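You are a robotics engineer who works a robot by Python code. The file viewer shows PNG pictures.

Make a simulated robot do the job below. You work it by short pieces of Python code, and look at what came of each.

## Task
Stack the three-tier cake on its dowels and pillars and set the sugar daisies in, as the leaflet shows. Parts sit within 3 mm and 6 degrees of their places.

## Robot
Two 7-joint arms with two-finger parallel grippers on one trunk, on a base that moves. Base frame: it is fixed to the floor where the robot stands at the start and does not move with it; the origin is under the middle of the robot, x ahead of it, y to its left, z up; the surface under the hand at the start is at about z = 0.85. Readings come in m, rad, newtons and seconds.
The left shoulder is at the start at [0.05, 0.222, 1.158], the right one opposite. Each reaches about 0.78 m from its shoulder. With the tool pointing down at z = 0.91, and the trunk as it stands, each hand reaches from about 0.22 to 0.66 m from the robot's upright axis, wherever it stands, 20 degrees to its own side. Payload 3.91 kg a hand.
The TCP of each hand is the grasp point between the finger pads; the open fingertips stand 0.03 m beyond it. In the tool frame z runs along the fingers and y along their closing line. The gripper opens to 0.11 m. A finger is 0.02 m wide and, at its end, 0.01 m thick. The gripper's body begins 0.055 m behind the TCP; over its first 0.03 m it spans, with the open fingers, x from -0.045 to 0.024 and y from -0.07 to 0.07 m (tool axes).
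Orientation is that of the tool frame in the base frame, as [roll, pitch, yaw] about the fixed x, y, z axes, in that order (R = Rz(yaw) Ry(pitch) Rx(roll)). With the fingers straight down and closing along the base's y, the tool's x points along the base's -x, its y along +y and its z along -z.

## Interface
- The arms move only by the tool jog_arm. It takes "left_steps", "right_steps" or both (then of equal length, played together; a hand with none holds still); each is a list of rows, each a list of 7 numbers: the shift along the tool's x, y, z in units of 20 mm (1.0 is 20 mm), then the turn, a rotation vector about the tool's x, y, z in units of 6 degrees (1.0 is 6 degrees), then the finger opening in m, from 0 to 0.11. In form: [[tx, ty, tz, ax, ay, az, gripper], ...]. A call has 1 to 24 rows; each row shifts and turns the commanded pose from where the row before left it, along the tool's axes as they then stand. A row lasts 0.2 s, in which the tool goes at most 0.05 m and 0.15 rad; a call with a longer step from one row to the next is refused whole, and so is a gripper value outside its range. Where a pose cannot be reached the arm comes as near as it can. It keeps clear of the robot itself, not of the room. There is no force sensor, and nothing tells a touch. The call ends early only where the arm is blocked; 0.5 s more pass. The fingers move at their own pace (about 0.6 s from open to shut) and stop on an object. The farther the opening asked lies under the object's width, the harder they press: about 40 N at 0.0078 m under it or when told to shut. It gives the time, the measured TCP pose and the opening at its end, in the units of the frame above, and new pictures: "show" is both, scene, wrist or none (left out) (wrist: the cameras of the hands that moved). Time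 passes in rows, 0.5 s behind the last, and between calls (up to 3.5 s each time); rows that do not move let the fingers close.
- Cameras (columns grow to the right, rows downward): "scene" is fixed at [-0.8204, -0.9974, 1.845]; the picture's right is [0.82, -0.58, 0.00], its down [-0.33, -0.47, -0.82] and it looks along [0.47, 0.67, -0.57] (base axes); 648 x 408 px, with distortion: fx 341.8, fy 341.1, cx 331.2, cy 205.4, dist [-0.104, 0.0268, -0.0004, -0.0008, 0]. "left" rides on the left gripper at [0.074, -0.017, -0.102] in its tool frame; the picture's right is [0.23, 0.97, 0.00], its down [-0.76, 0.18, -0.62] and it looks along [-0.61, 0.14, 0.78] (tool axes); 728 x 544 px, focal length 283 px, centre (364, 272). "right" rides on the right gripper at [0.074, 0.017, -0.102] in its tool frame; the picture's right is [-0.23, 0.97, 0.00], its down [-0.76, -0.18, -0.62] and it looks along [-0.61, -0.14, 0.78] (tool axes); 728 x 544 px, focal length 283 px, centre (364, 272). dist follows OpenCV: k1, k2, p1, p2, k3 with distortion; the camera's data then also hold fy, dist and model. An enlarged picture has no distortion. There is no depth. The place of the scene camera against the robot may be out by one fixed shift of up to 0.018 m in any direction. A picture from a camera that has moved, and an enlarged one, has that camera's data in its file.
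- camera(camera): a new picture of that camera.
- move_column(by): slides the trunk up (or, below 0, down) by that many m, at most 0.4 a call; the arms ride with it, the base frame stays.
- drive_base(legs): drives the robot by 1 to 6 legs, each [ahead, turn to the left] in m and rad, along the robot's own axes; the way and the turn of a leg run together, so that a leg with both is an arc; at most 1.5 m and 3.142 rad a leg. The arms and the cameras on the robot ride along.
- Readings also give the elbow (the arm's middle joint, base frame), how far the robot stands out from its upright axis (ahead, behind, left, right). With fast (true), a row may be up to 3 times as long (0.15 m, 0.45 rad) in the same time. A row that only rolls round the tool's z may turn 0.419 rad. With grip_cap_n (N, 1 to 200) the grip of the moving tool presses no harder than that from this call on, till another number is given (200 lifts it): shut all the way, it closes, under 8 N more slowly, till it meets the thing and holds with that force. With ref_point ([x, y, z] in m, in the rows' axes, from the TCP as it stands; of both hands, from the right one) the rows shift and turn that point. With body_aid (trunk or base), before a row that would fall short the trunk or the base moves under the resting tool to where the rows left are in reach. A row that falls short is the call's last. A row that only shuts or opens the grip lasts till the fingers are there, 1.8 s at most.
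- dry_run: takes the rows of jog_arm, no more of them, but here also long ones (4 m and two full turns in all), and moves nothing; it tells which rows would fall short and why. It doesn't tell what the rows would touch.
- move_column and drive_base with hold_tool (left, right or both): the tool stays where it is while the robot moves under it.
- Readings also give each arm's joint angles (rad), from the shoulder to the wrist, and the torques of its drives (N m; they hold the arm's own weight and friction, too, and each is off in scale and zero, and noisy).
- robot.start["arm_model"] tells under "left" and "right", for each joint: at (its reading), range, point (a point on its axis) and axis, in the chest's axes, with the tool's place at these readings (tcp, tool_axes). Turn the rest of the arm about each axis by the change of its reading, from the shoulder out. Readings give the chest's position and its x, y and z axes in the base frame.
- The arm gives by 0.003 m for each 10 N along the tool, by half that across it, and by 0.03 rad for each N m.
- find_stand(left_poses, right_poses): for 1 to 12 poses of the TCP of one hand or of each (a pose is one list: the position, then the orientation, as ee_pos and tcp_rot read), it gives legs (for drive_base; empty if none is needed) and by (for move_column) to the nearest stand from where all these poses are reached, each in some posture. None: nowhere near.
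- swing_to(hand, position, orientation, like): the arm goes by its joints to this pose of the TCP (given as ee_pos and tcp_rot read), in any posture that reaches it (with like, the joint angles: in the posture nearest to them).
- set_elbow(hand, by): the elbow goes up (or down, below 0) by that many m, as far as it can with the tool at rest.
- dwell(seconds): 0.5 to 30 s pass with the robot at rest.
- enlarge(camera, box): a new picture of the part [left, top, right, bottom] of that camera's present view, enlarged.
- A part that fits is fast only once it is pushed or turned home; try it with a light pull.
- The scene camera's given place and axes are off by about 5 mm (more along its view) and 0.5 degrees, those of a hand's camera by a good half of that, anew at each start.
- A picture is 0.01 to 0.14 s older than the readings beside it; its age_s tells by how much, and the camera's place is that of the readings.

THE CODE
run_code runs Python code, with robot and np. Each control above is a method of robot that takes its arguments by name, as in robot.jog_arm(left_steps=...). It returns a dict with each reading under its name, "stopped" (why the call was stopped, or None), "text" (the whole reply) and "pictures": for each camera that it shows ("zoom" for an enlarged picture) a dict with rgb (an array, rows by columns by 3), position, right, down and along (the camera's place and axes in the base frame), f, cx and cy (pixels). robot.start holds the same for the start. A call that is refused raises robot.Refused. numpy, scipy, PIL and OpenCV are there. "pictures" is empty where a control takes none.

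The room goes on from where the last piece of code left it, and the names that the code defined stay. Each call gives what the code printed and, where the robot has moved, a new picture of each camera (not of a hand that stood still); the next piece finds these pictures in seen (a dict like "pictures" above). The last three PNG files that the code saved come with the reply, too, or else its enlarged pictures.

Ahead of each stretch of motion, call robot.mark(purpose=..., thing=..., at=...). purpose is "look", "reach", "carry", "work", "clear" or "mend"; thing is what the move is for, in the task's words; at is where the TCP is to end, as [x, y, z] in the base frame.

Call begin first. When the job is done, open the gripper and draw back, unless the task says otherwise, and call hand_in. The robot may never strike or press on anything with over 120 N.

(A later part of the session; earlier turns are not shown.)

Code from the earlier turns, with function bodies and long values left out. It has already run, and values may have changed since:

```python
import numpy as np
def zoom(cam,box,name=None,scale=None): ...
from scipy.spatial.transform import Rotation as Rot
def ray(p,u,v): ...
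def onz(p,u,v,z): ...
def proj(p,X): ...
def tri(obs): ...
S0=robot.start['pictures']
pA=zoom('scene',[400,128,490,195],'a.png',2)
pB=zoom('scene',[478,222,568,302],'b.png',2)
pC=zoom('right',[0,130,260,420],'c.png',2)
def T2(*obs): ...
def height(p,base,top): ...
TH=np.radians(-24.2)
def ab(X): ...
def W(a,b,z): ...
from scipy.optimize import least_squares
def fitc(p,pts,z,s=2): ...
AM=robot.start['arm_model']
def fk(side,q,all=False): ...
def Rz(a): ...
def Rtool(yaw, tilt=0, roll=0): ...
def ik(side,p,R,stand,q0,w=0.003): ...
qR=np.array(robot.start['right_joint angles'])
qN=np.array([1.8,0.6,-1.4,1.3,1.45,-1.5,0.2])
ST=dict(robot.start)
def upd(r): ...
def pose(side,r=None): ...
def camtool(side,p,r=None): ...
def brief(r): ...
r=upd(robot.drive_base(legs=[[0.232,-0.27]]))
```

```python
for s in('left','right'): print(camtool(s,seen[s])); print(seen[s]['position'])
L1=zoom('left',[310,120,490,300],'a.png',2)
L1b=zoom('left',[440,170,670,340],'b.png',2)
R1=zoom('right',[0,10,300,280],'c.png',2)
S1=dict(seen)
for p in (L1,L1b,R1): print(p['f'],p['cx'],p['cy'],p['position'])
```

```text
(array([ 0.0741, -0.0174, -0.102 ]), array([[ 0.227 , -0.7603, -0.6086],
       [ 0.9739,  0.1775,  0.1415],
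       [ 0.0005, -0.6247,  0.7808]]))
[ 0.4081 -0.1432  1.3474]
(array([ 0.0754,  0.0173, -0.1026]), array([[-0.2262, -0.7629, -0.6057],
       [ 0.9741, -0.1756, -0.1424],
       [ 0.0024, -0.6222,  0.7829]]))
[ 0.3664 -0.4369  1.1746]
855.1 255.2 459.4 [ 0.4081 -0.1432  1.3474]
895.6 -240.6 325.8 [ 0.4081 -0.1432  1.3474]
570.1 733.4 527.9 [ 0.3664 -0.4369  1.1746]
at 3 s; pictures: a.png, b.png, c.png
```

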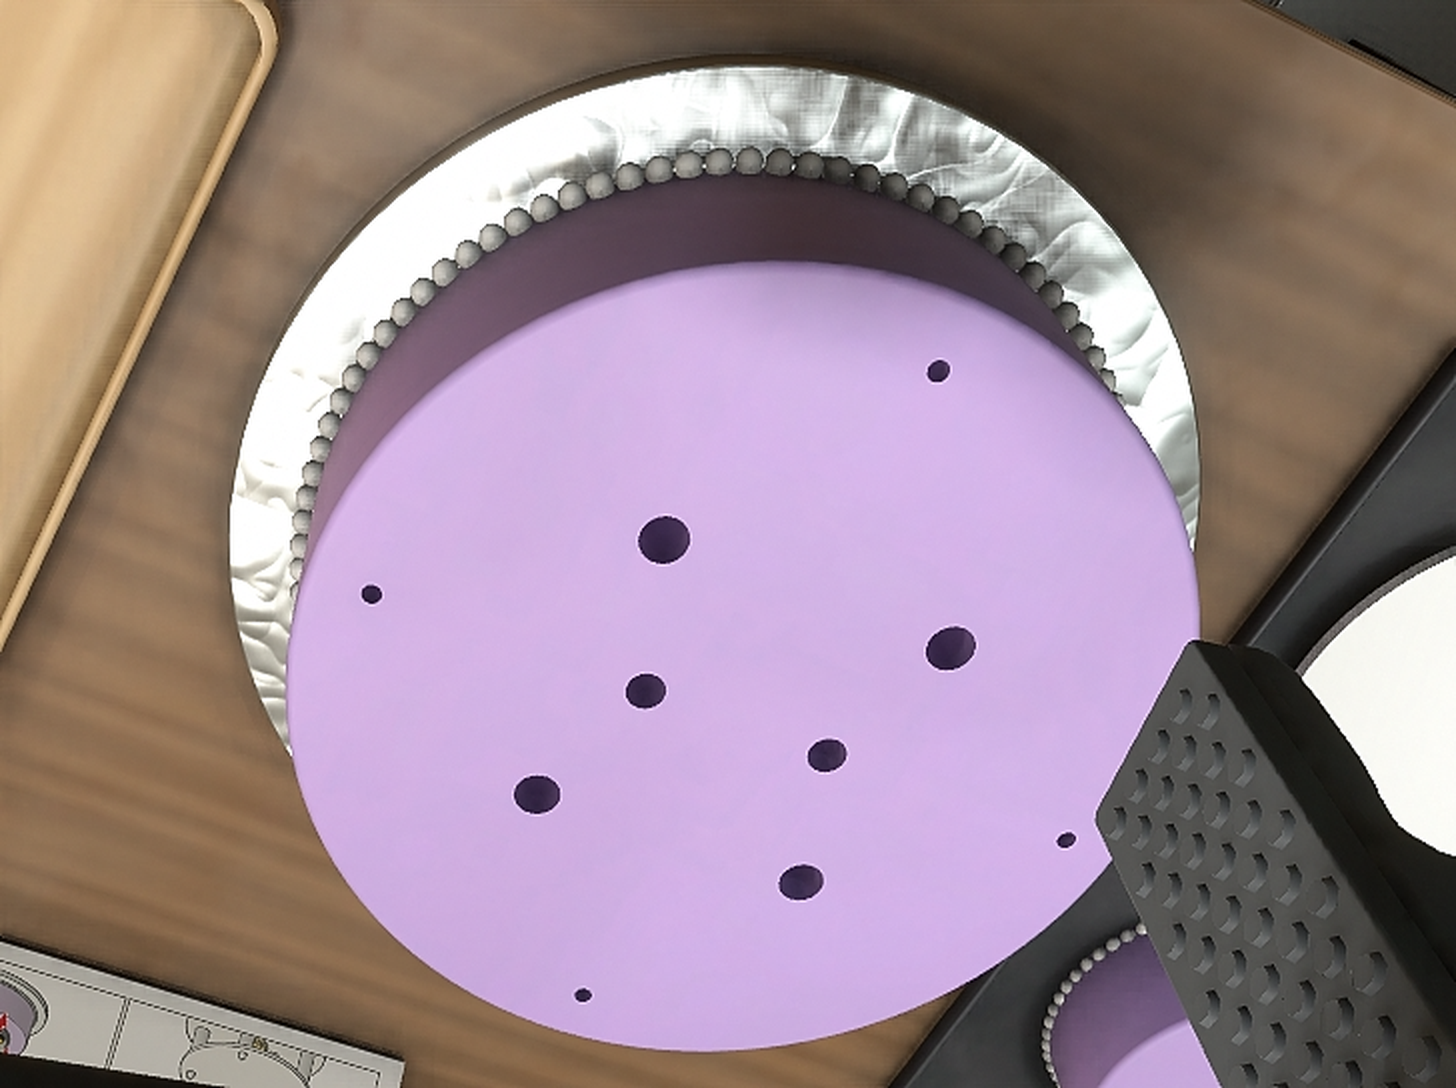

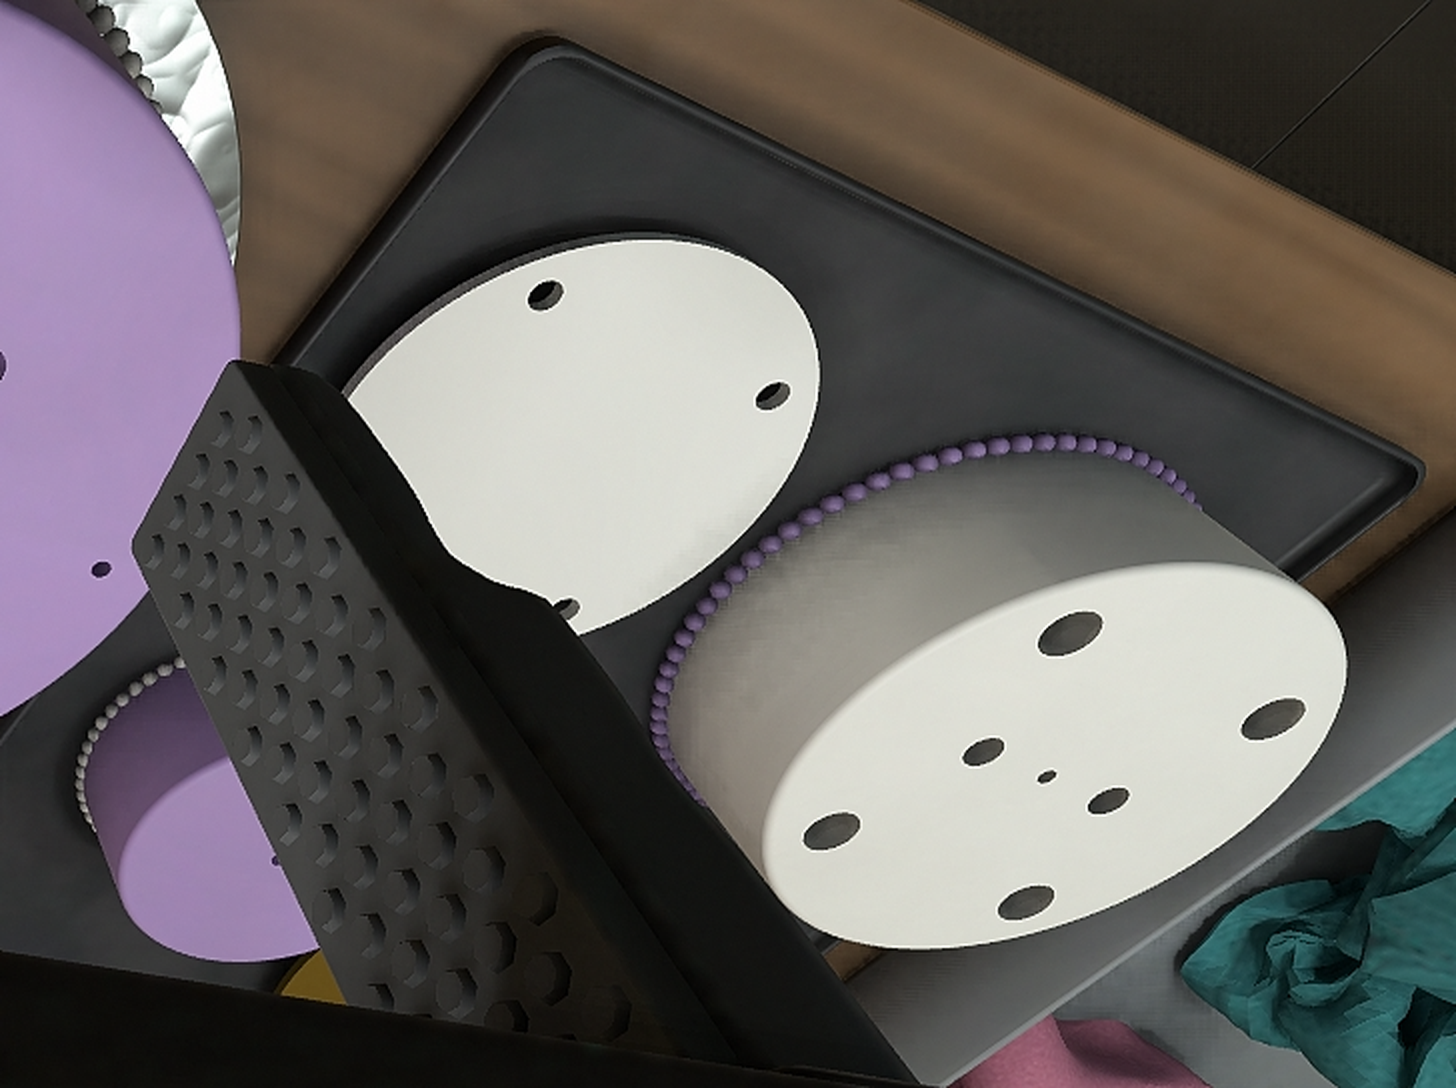

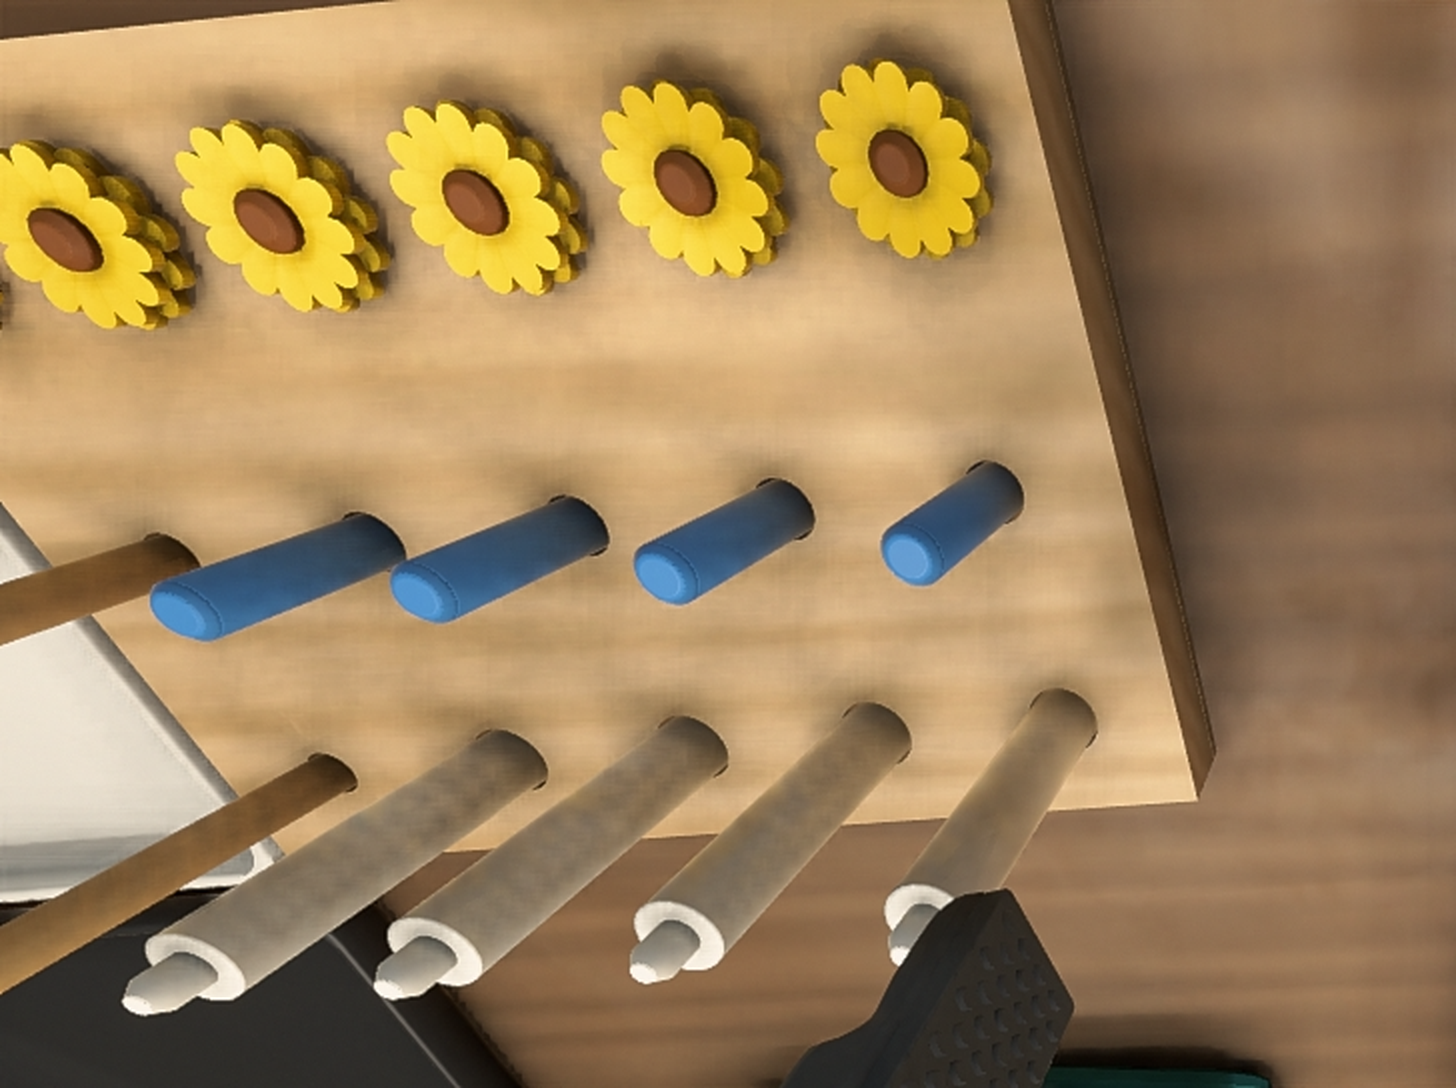

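```python
from scipy import ndimage as ndi
def blob(p,u,v,z,rad=None,dark=True,ch=None,frac=0.35,dbg=False):
    # circle fit (on plane z) of a dark hole near pixel u,v ; returns pixel of centre, radius (m), rms
    im=p['rgb'].astype(float); g=im.mean(2) if ch is None else ch(im)
    if not dark: g=-g
    X0=onz(p,u,v,z); rad=rad or 0.008
    th=np.linspace(0,2*np.pi,72,endpoint=False)
    for it in range(3):
        rr=np.linspace(0.0,rad*1.7,70)
        P=X0+rr[None,:,None]*np.stack([np.cos(th),np.sin(th),0*th],-1)[:,None,:]
        uv=proj(p,P.reshape(-1,3))
        val=ndi.map_coordinates(g,[uv[:,1]-.5,uv[:,0]-.5],order=1,mode='nearest').reshape(len(th),-1)
        d=ndi.gaussian_filter1d(val,1.5,axis=1,order=1); d[:,:15]=0
        k=d.argmax(1); pts=[];
        for i,kk in enumerate(k):
            if 0<kk<len(rr)-1:
                a,b,c=d[i,kk-1:kk+2]; off=0.5*(a-c)/(a-2*b+c) if (a-2*b+c)!=0 else 0
                r_=rr[kk]+np.clip(off,-1,1)*(rr[1]-rr[0]); pts.append(X0[:2]+r_*np.array([np.cos(th[i]),np.sin(th[i])]))
        pts=np.array(pts)
        s=least_squares(lambda x:np.linalg.norm(pts-x[:2],axis=1)-x[2],[X0[0],X0[1],rad],loss='cauchy',f_scale=0.0002)
        X0=np.array([s.x[0],s.x[1],z]); rad=s.x[2]
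    return proj(p,X0),rad,float(np.median(np.abs(s.fun)))
OBS=[]  # (cam, stop, pic, name, u, v, sigma_px)
def add(cam,stop,p,name,u,v,sg=0.7): 
    q={k:v_ for k,v_ in p.items() if k!='rgb'}; OBS.append((cam,stop,q,name,float(u),float(v),sg))
def addhole(cam,stop,p,name,u,v,z,rad,sg=0.4):
    c,r,e=blob(p,u,v,z,rad); add(cam,stop,p,name,*c,sg); print(name,c.round(1),'d=%.1f mm'%(2000*r),'e=%.2f'%(1000*e))
def corr(p,m,n=None):
    # m: mount error (t in cam axes, rotvec in cam axes); n: per stop noise
    C=np.array([p['right'],p['down'],p['along']]).T
    U,_,Vt=np.linalg.svd(C);C=U@Vt
    mm=np.array(m)+(n if n is not None else 0)
    q=dict(p);q['position']=np.array(p['position'])+C@mm[:3];C=C@Rot.from_rotvec(mm[3:]).as_matrix()
    q['right'],q['down'],q['along']=C.T;return q
MNT={c:np.zeros(6) for c in('left','right','scene')};PTS={};NOI={}
GROUP={'cb':'cake','cw':'cake','cd':'cake','mp':'mid','mw':'mid','md':'mid','pl':'plate','go':'gold'}
EXTRA=[]
def BA(verbose=True,sn=(0.0004,0.001)):
    names=sorted({o[3] for o in OBS});stops=sorted({(o[0],o[1]) for o in OBS if o[0]!='scene'})
    for n in names:
        if n not in PTS:
            ob=[(o[2],o[4],o[5]) for o in OBS if o[3]==n]
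            PTS[n]=tri(ob)[0] if len({tuple(o[0]['position']) for o in ob})>1 else onz(*ob[0],0.93)
    cams=['left','right','scene'];ni={n:i for i,n in enumerate(names)};si={s:i for i,s in enumerate(stops)}
    x0=np.r_[np.concatenate([MNT[c] for c in cams]),np.concatenate([NOI.get(s,np.zeros(6)) for s in stops]),np.concatenate([PTS[n] for n in names])]
    C=np.array([np.array([o[2]['right'],o[2]['down'],o[2]['along']]).T for o in OBS]);U,_,Vt=np.linalg.svd(C);C=U@Vt
    O=np.array([o[2]['position'] for o in OBS]);F=np.array([o[2]['f'] for o in OBS])
    xy=np.array([[(o[4]-o[2]['cx'])/o[2]['f'],(o[5]-o[2]['cy'])/o[2]['f']] for o in OBS]);sg=np.array([o[6] for o in OBS])
    ci=np.array([cams.index(o[0]) for o in OBS]);sI=np.array([si.get((o[0],o[1]),len(stops)) for o in OBS]);pi=np.array([ni[o[3]] for o in OBS])
    grp={}
    for n in names:
        if n[:2] in GROUP: grp.setdefault(GROUP[n[:2]]+n.partition('@')[2],[]).append(ni[n])
    ns=len(stops)
    def f(x):
        M=x[:18].reshape(3,6);N=x[18:18+6*ns].reshape(-1,6);P=x[18+6*ns:].reshape(-1,3)
        m=M[ci]+np.r_[N,np.zeros((1,6))][sI]
        Xc=np.einsum('nji,nj->ni',C,P[pi]-O)-m[:,:3];Xc=Rot.from_rotvec(m[:,3:]).inv().apply(Xc)
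        e=((Xc[:,:2]/Xc[:,2:]-xy)*(F/sg)[:,None]).ravel()
        pr=np.r_[(M[:2]/np.r_[[.002]*3,[.004]*3]).ravel(),M[2]/np.r_[[.01]*3,[.007]*3],(N/np.r_[[sn[0]]*3,[sn[1]]*3]).ravel()]
        g=[(P[i,2]-P[i,2].mean())/0.0001 for i in grp.values()]
        ex=[np.atleast_1d(fn(M,{n:P[ni[n]] for n in names})) for fn in EXTRA]
        return np.concatenate([e,pr]+g+ex+[(P[:,2]-0.93)/0.3])
    s=least_squares(f,x0,x_scale=0.001,loss='soft_l1',f_scale=2.5)
    x=s.x
    for i,c in enumerate(cams): MNT[c]=x[6*i:6*i+6]
    for st,i in si.items(): NOI[st]=x[18+6*i:24+6*i]
    cov=np.linalg.pinv(s.jac.T@s.jac);sd=np.sqrt(np.diag(cov))
    for n,i in ni.items(): PTS[n]=x[18+6*ns+3*i:][:3]
    e=s.fun[:2*len(OBS)].reshape(-1,2)
    print('rms',np.sqrt((e**2).mean()).round(2),'bad',[(o[0],o[1],o[3],ee.round(1)) for o,ee in zip(OBS,e) if np.abs(ee).max()>3])
    for i,c in enumerate(cams): print(c,(MNT[c]*1000).round(1),'+-',(sd[6*i:6*i+6]*1000).round(1))
    if verbose:
        for n,i in ni.items():
            if verbose is True or n[:2] in verbose: print(n,PTS[n],'ab',ab(PTS[n]),'+-',(sd[18+6*ns+3*i:][:3]*1000).round(1))
for n,(u,v,r) in dict(cb0=(664,539,.007),cb1=(950,648,.007),cb2=(801,882,.007),cb3=(537,794,.007),cw0=(645,690,.006),cw1=(827,755,.006),cd0=(938,370,.003),cd1=(1066,840,.003),cd2=(583,995,.003),cd3=(371,594,.003)).items(): addhole('left',1,L1,n,u/2,v/2,.94,r)
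for n,(u,v,r) in dict(cb0=(758,634,.007),cb1=(666,543,.007),cb2=(838,525,.007),cw0=(831,608,.006),cw1=(768,548,.006),cd0=(577,602,.003),cd1=(685,469,.003)).items(): addhole('scene',0,pA,n,u/2,v/2,.94,r)
for n,(u,v,r) in dict(mp0=(1070,633,.009),mp1=(1273,718,.009),mp2=(1026,902,.009),mp3=(832,831,.009),mw0=(983,751,.006),mw1=(1108,800,.006),md=(1046,776,.003)).items(): addhole('left',1,L1b,n,u/2,v/2,.925,r)
for n,(u,v,r) in dict(mp2=(364,177,.009),mp3=(432,244,.009)).items(): addhole('scene',0,pA,n,u/2,v/2,.925,r)
for n,(u,v,r) in dict(pl0=(545,295,.005),pl1=(772,395,.005)).items(): addhole('left',1,L1b,n,u/2,v/2,.87,r)
for n,(u,v,r) in dict(pl0=(371,514,.005),pl1=(301,434,.005),pl2=(463,418,.005)).items(): addhole('scene',0,pA,n,u/2,v/2,.87,r)
for n,(u,v) in dict(rb0=(907,556),rb1=(660,576),rb2=(418,597),rb3=(178,615),rd0=(893,163),rd1=(680,183),rd2=(468,204),rd3=(260,223),rd4=(55,241),rp1=(643,971),rp2=(388,988),rp3=(135,1005),kc3=(1196,800)).items(): add('right',1,R1,n,u/2,v/2,1.0)
for n,(u,v) in dict(rb0=(577,686),rb1=(327,656),rb2=(66,622),rd0=(636,364),rd1=(426,332),rd2=(205,296),rp1=(219,1042),kc0=(762,234)).items(): add('right',0,pC,n,u/2,v/2,1.0)
for n,(u,v) in dict(rb0=(461,204),rb1=(538,284),rb2=(618,369),rb3=(706,459),rd0=(297,289),rd1=(356,357),rd2=(419,429),rd3=(485,504),rd4=(554,584),rp1=(707,157),rp2=(795,240),rp3=(889,328),kc0=(194,281)).items(): add('scene',0,pB,n,u/2,v/2,1.0)
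OBS=[o for o in OBS if o[3]!='kc3']
BA()
```

```text
cb0 [332.1 270.2] d=13.3 mm e=0.07
cb1 [475.4 324.4] d=13.3 mm e=0.07
cb2 [400.6 441.4] d=13.3 mm e=0.08
cb3 [268.6 397.4] d=13.3 mm e=0.07
cw0 [322.9 345.7] d=11.1 mm e=0.06
cw1 [413.5 377.9] d=11.0 mm e=0.07
cd0 [469.3 185.6] d=5.5 mm e=0.05
cd1 [533.3 420.2] d=5.4 mm e=0.06
cd2 [291.6 497.8] d=5.4 mm e=0.08
cd3 [185.9 297.2] d=5.4 mm e=0.06
cb0 [379.3 317.3] d=12.8 mm e=0.12
cb1 [333.4 271.6] d=12.9 mm e=0.14
cb2 [419.1 262.6] d=12.8 mm e=0.14
cw0 [415.5 304.4] d=10.5 mm e=0.23
cw1 [384.1 274.5] d=10.5 mm e=0.16
cd0 [288.4 301.2] d=4.6 mm e=0.23
cd1 [343.  234.9] d=5.1 mm e=0.30
mp0 [535.1 317. ] d=16.9 mm e=0.07
mp1 [636.6 359.7] d=16.9 mm e=0.08
mp2 [513.  451.6] d=16.9 mm e=0.09
mp3 [415.8 415.9] d=16.9 mm e=0.08
mw0 [491.8 376.1] d=11.7 mm e=0.09
mw1 [554.2 400.6] d=11.6 mm e=0.10
md [523.5 388.5] d=5.3 mm e=0.13
mp2 [182.2  88.6] d=15.7 mm e=0.32
mp3 [215.9 122. ] d=16.3 mm e=0.22
pl0 [272.8 147.9] d=9.7 mm e=0.09
pl1 [386.5 198.2] d=9.7 mm e=0.07
pl0 [185.7 257.2] d=8.7 mm e=0.19
pl1 [150.7 216.9] d=8.9 mm e=0.24
pl2 [231.6 209.4] d=8.8 mm e=0.18
rms 0.24 bad []
left [ 0.2 -0.1 -0.1  0.5  2.8  0.5] +- [1.8 1.7 1.9 3.2 3.2 3.1]
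right [ 0.8 -0.1 -0.6 -0.4  0.9  2.2] +- [1.8 1.6 1.8 3.4 3.8 2.8]
scene [-0.7 -0.6 19.   6.2  1.3  3.2] +- [5.1 4.5 5.6 2.6 3.1 2.9]
cb0 [ 0.6064 -0.111   0.945 ] ab [0.5986 0.1473 0.945 ] +- [2.5 2.3 2.1]
cb1 [ 0.641 -0.034  0.945] ab [0.5986 0.2317 0.945 ] +- [2.7 2.5 2.1]
cb2 [ 0.7183 -0.0687  0.945 ] ab [0.6833 0.2318 0.945 ] +- [2.9 2.6 2.1]
cb3 [ 0.6837 -0.1458  0.945 ] ab [0.6834 0.1473 0.945 ] +- [2.8 2.3 2.1]
cd0 [ 0.5648 -0.046   0.945 ] ab [0.5341 0.1896 0.945 ] +- [2.4 2.4 2.1]
cd1 [0.7059 0.0072 0.945 ] ab [0.6409 0.2959 0.945 ] +- [3.  2.8 2.1]
cd2 [ 0.76   -0.1337  0.945 ] ab [0.748  0.1896 0.945 ] +- [3.1 2.5 2.1]
cd3 [ 0.6187 -0.1872  0.945 ] ab [0.6411 0.0829 0.945 ] +- [2.5 2.2 2.1]
cw0 [ 0.6509 -0.1153  0.945 ] ab [0.6409 0.1617 0.945 ] +- [2.6 2.3 2.1]
cw1 [ 0.6737 -0.0644  0.945 ] ab [0.6409 0.2174 0.945 ] +- [2.8 2.5 2.1]
kc0 [ 0.3002 -0.4966  0.8892] ab [ 0.4774 -0.3298  0.8892] +- [2.1 1.7 2.6]
md [0.8137 0.3287 0.9264] ab [0.6075 0.6334 0.9264] +- [4.9 5.5 3.4]
mp0 [0.7551 0.3072 0.9264] ab [0.5628 0.5897 0.9264] +- [4.4 5.2 3.4]
mp1 [0.7919 0.387  0.9264] ab [0.5636 0.6776 0.9264] +- [4.9 6.  3.4]
mp2 [0.8725 0.3502 0.9264] ab [0.6523 0.6771 0.9264] +- [5.5 5.7 3.4]
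mp3 [0.8357 0.2703 0.9264] ab [0.6515 0.5891 0.9264] +- [5.  4.9 3.4]
mw0 [0.8022 0.3036 0.9264] ab [0.6072 0.6057 0.9264] +- [4.8 5.2 3.4]
mw1 [0.8253 0.3538 0.9264] ab [0.6078 0.661  0.9264] +- [5.1 5.7 3.4]
pl0 [0.6656 0.1489 0.8715] ab [0.5461 0.4086 0.8715] +- [3.1 3.4 2.6]
pl1 [0.7027 0.2291 0.8715] ab [0.547  0.497  0.8715] +- [3.4 3.9 2.6]
pl2 [0.7833 0.192  0.8715] ab [0.6357 0.4962 0.8715] +- [3.8 3.9 2.6]
rb0 [ 0.3687 -0.56    0.9422] ab [ 0.5659 -0.3596  0.9422] +- [2.1 1.7 2.3]
rb1 [ 0.3482 -0.6051  0.9424] ab [ 0.5656 -0.4092  0.9424] +- [2.1 1.7 2.4]
rb2 [ 0.3277 -0.6502  0.9422] ab [ 0.5654 -0.4587  0.9422] +- [2.1 1.8 2.4]
rb3 [ 0.3069 -0.6953  0.9425] ab [ 0.565  -0.5084  0.9425] +- [2.1 1.9 2.5]
rd0 [ 0.3166 -0.5313  0.9018] ab [ 0.5065 -0.3548  0.9018] +- [2.  1.7 2.4]
rd1 [ 0.2994 -0.5689  0.9021] ab [ 0.5063 -0.3962  0.9021] +- [2.  1.7 2.5]
rd2 [ 0.282  -0.6071  0.902 ] ab [ 0.5061 -0.4382  0.902 ] +- [2.  1.7 2.5]
rd3 [ 0.2644 -0.6452  0.9021] ab [ 0.5056 -0.4801  0.9021] +- [2.1 1.8 2.6]
rd4 [ 0.2468 -0.6832  0.9021] ab [ 0.5051 -0.522   0.9021] +- [2.1 1.9 2.6]
rp1 [ 0.3976 -0.6277  0.9993] ab [ 0.62   -0.4095  0.9993] +- [2.1 1.8 2.3]
rp2 [ 0.3772 -0.6727  0.9992] ab [ 0.6199 -0.459   0.9992] +- [2.1 1.9 2.3]
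rp3 [ 0.3564 -0.718   0.9996] ab [ 0.6194 -0.5088  0.9996] +- [2.1 1.9 2.4]
at 3 s; pictures: none, as the robot has not moved
```

```python
from scipy.spatial.transform import Slerp
from scipy.interpolate import PchipInterpolator
def RT(yaw_t,tilt=0,roll=0): return Rtool(yaw_t+np.degrees(TH),tilt,roll)
CMD={s:pose(s) for s in('left','right')}
GAP={'left':0.11,'right':0.11}
def curve(side,wps,rnd=0.03,M=400):
    # polyline through waypoints (P,R,gap) with rounded corners; returns dense samples and a cost (rows at full speed)
    P=[CMD[side][0]];R=[CMD[side][1]];G=[GAP[side]]
    for w in wps:
        P.append(np.array(w[0],float) if w[0] is not None else P[-1]);R.append(w[1] if len(w)>1 and w[1] is not None else R[-1]);G.append(w[2] if len(w)>2 and w[2] is not None else G[-1])
    P=np.array(P);Rr=Rot.from_matrix(np.array(R))
    d=np.maximum(np.maximum(np.linalg.norm(np.diff(P,axis=0),axis=1),(Rr[:-1].inv()*Rr[1:]).magnitude()/3),1e-5)
    s=np.r_[0,np.cumsum(d)];t=np.linspace(0,s[-1],M)
    X=np.stack([np.interp(t,s,P[:,i]) for i in range(3)],-1)
    if len(P)>2 and rnd>0:
        k=int(min(rnd,d[0]*.9,d[-1]*.9)/(t[1]-t[0]))
        if k>0:
            Xp=np.r_[2*X[0]-X[k:0:-1],X,2*X[-1]-X[-2:-k-2:-1]]
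            X=ndi.uniform_filter1d(Xp,2*k+1,axis=0)[k:-k]
    return t,X,Slerp(s,Rr),np.interp(t,s,G)
def plan(left=None,right=None,v=0.046,n=None,rnd=0.03,ease=True):
    cs={s:curve(s,w,rnd) for s,w in(('left',left),('right',right)) if w}
    L=max(c[0][-1] for c in cs.values())
    if n is None: n=max(1,int(np.ceil(L/v+(1.5 if ease and L>v*0.5 else 0))))
    w=np.ones(n)
    if ease and n>=3: w[0]=w[-1]=0.45
    if ease and n>=6: w[1]=w[-2]=0.82
    u=np.cumsum(w)/w.sum();out={};end={}
    for s,(t,X,sl,G) in cs.items():
        tt=np.minimum(u*t[-1],t[-1]);Ps=np.stack([np.interp(tt,t,X[:,i]) for i in range(3)],-1);Rs=sl(np.minimum(tt,sl.times[-1])).as_matrix();Gs=np.interp(tt,t,G)
        p,R=CMD[s];rows=[]
        for p2,R2,g in zip(Ps,Rs,Gs):
            rows.append([float(x) for x in np.r_[R.T@(p2-p)/0.02,Rot.from_matrix(R.T@R2).as_rotvec()/np.radians(6),np.clip(g,0,0.11)]]);p,R=p2,R2
        out[s+'_steps']=rows;end[s]=(p,R,float(Gs[-1]))
    return out,end
def off(side):
    P,R=pose(side);return ab(P-CMD[side][0])*1000,np.degrees(ab(Rot.from_matrix(R@CMD[side][1].T).as_rotvec()))
STOP=[1]
def go(left=None,right=None,dry=False,quiet=False,kw={},**k):
    out,end=plan(left,right,**k)
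    n=len(next(iter(out.values())))
    if dry:
        r=robot.dry_run(**{a:b[:24] for a,b in out.items()});print(n,'rows;',r['text']);return
    for i in range(0,n,24):
        r=upd(robot.jog_arm(**{a:b[i:i+24] for a,b in out.items()},**kw))
        if r['stopped']: break
    STOP[0]+=1
    for s,(p,R,g) in end.items(): CMD[s]=(p,R);GAP[s]=g
    if r['stopped']:
        print('STOPPED',r['text'])
        for s in end: CMD[s]=pose(s)
        raise RuntimeError('stopped: '+str(r['stopped']))
    if not quiet:
        for s in end:
            o=off(s);print('t %.1f stop %d'%(r['t'],STOP[0]),s,'ab',ab(pose(s)[0]),'off mm',o[0].round(1),'deg',o[1].round(2),'gap',r[s+'_finger_gap'],'q',np.round(r[s+'_joint angles'],2),'tau',r[s+'_joint torques'],'chest',r['chest position'])
    return r
b0=PTS['rb0']
wr=[(b0+[0,0,0.10],RT(2),0.045),(b0+[0,0,0.055],RT(0),0.036)]
wl=[(W(0.44,0.26,1.17),RT(-15,8)),(W(0.42,0.34,1.07),RT(-35,25))]
go(left=wl,right=wr,dry=True)
st=(0.2282,-0.0321,-0.27,1.23)
print(ik('left',wl[-1][0],wl[-1][1],st,np.array(ST['left_joint angles'])))
```

```text
10 rows; left hand would fall short: row 6, 7, 8, 9, 10 (row 6: joint 4 at its end (1 is at the shoulder); short by 0.011 m and 0.017 rad; the last pose is in reach with the trunk moved by -0.15 m; with body_aid the robot looks for a place from which the rows are in reach)
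(array([ 0.2003,  0.9611,  0.2033,  2.4633, -1.5057,  1.9571, -2.952 ]), np.float64(0.06200996346763966), array([0.4518, 0.3922, 1.0702]))
at 3 s; pictures: scene
```

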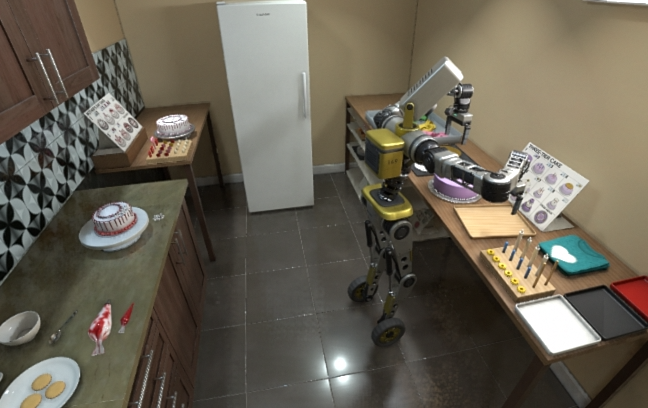

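```python
qq=np.array(ST['left_joint angles'])
for P_,y_,t_ in [(W(.57,.26,1.2),40,0),(W(.62,.42,1.15),65,0),(W(.58,.45,1.12),90,-35),(W(.55,.45,1.08),108,-68)]:
    qq,e,el=ik('left',P_,RT(y_,t_),st,qq);print(qq.round(2),round(e,4),ab(el))
wl=[(W(.62,.42,1.15),RT(60,0))]
go(left=wl,right=wr,dry=True)
go(left=wl+[(W(.55,.45,1.08),RT(108,-68))],dry=True)
```

```text
[ 1.93  0.71 -1.46  1.91 -1.18  1.8  -1.33] 0.0 [0.4298 0.5016 1.3173]
[ 1.85  0.99 -1.58  1.69 -1.39  1.77 -1.44] 0.0 [0.3714 0.5533 1.2785]
[ 1.69  1.29 -1.57  1.6  -0.93  1.57 -1.38] 0.0 [0.2943 0.5839 1.2423]
[ 1.49  1.55 -1.74  1.67 -0.35  1.22 -1.71] 0.0001 [0.2178 0.5891 1.2244]
10 rows; every row is in reach
21 rows; every row is in reach
at 3 s; pictures: scene
```

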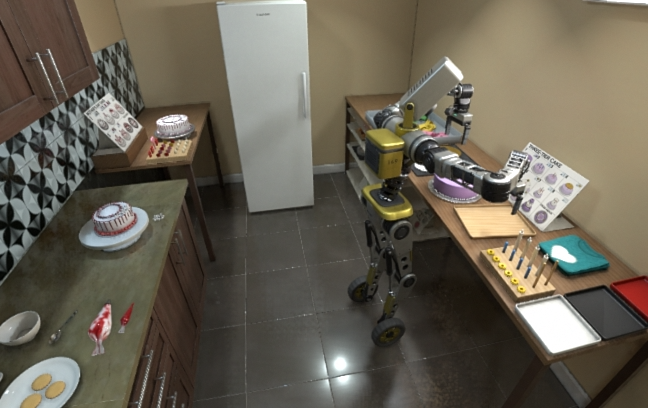

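```python
robot.mark(purpose='reach',thing='blue dowel',at=list(wr[-1][0]))
r=go(left=wl,right=wr)
for s in('left','right'): print(camtool(s,r['pictures'][s]))
def zoomat(cam,X,half,name=None,scale=2,base=None):
    p=base or robot.camera(camera=cam)['pictures'][cam]
    u,v=proj(p,X);H,Wd=p['rgb'].shape[:2];hv=half*H/Wd
    u=np.clip(u,half,Wd-half);v=np.clip(v,hv,H-hv)
    return zoom(cam,[float(u-half),float(v-hv),float(u+half),float(v+hv)],name,scale)
R2=zoom('right',[210,40,510,265],'a.png',2)
L2=zoom('left',[130,60,530,360],'b.png',2)
```

```text
t 6.2 stop 2 left ab [0.62   0.4194 1.1481] off mm [-0.  -0.6 -1.9] deg [-0.02 -0.03 -0.13] gap 0.11 q [ 1.8   0.99 -1.52  1.7  -1.42  1.79 -1.52] tau [12.09, -2.31, 5.85, -0.51, 0.03, 0.04, 0.0] chest [0.2295, -0.0316, 1.2329]
t 6.2 stop 2 right ab [ 0.5648 -0.3597  0.9982] off mm [-1.1 -0.   1. ] deg [-0.15  0.11  0.27] gap 0.0359 q [ 0.4   1.95 -0.84  2.05  1.72 -1.06  0.35] tau [4.69, 10.66, 3.95, -0.54, 0.02, -0.02, -0.04] chest [0.2295, -0.0316, 1.2329]
Traceback (most recent call last):
  File "code16", line 3, in <module>
    for s in('left','right'): print(camtool(s,r['pictures'][s]))
                                              ~~~~~~~~~~~~~^^^
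KeyError: 'left'
at 6 s; pictures: scene, right, left
```

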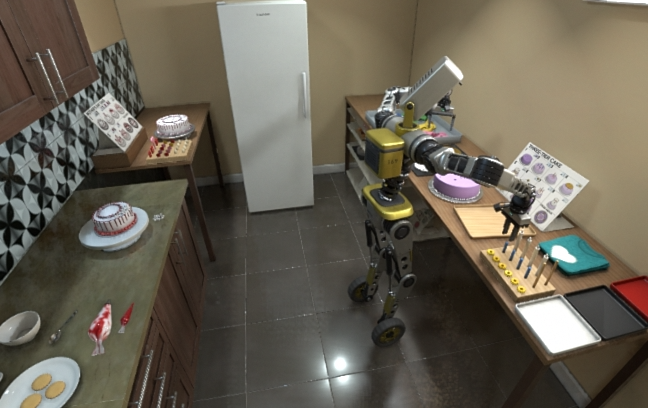

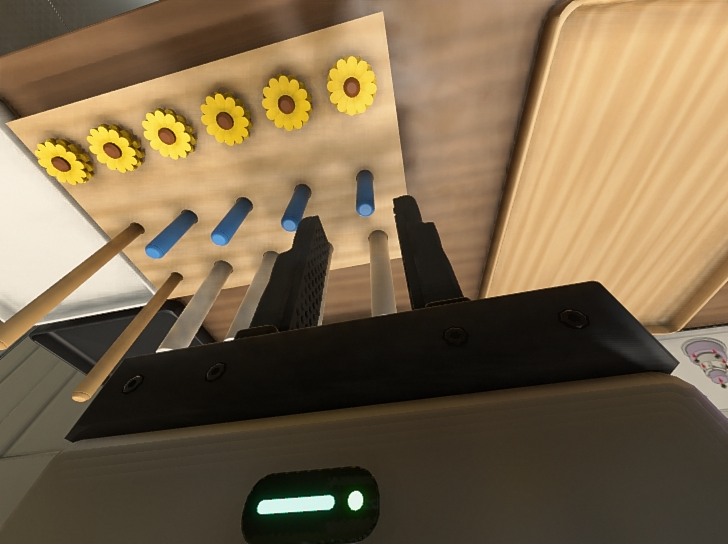

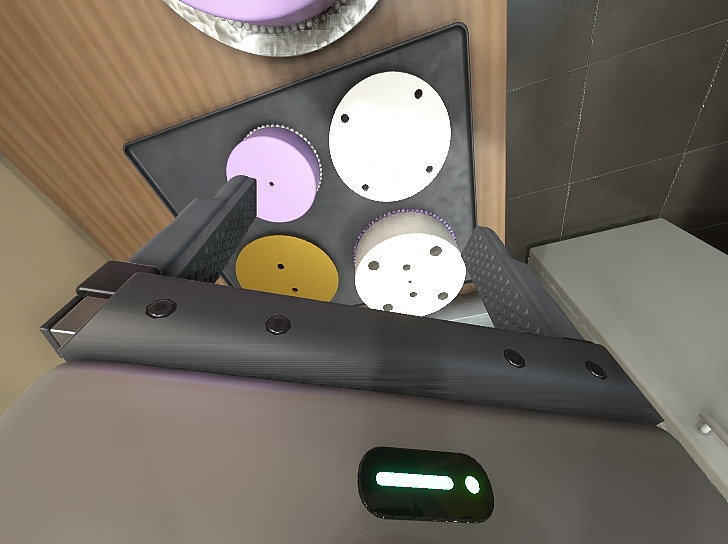

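```python
for s in('left','right'): print(camtool(s,seen[s]))
def zoomat(cam,X,half,name=None,scale=2,base=None):
    p=base or robot.camera(camera=cam)['pictures'][cam]
    u,v=proj(p,X);H,Wd=p['rgb'].shape[:2];hv=half*H/Wd
    u=np.clip(u,half,Wd-half);v=np.clip(v,hv,H-hv)
    return zoom(cam,[float(u-half),float(v-hv),float(u+half),float(v+hv)],name,scale)
R2=zoom('right',[130,40,450,280],'a.png',2)
L2=zoom('left',[200,60,520,325],'b.png',2)
C2=zoom('scene',[480,190,580,290],'c.png',2)
```

```text
(array([ 0.0734, -0.0171, -0.1025]), array([[ 0.2283, -0.761 , -0.6072],
       [ 0.9735,  0.1785,  0.1425],
       [-0.0001, -0.6238,  0.7816]]))
(array([ 0.0742,  0.0156, -0.1   ]), array([[-0.228 , -0.7615, -0.6066],
       [ 0.9736, -0.1787, -0.1418],
       [-0.0004, -0.623 ,  0.7823]]))
at 6 s; pictures: a.png, b.png, c.png
```

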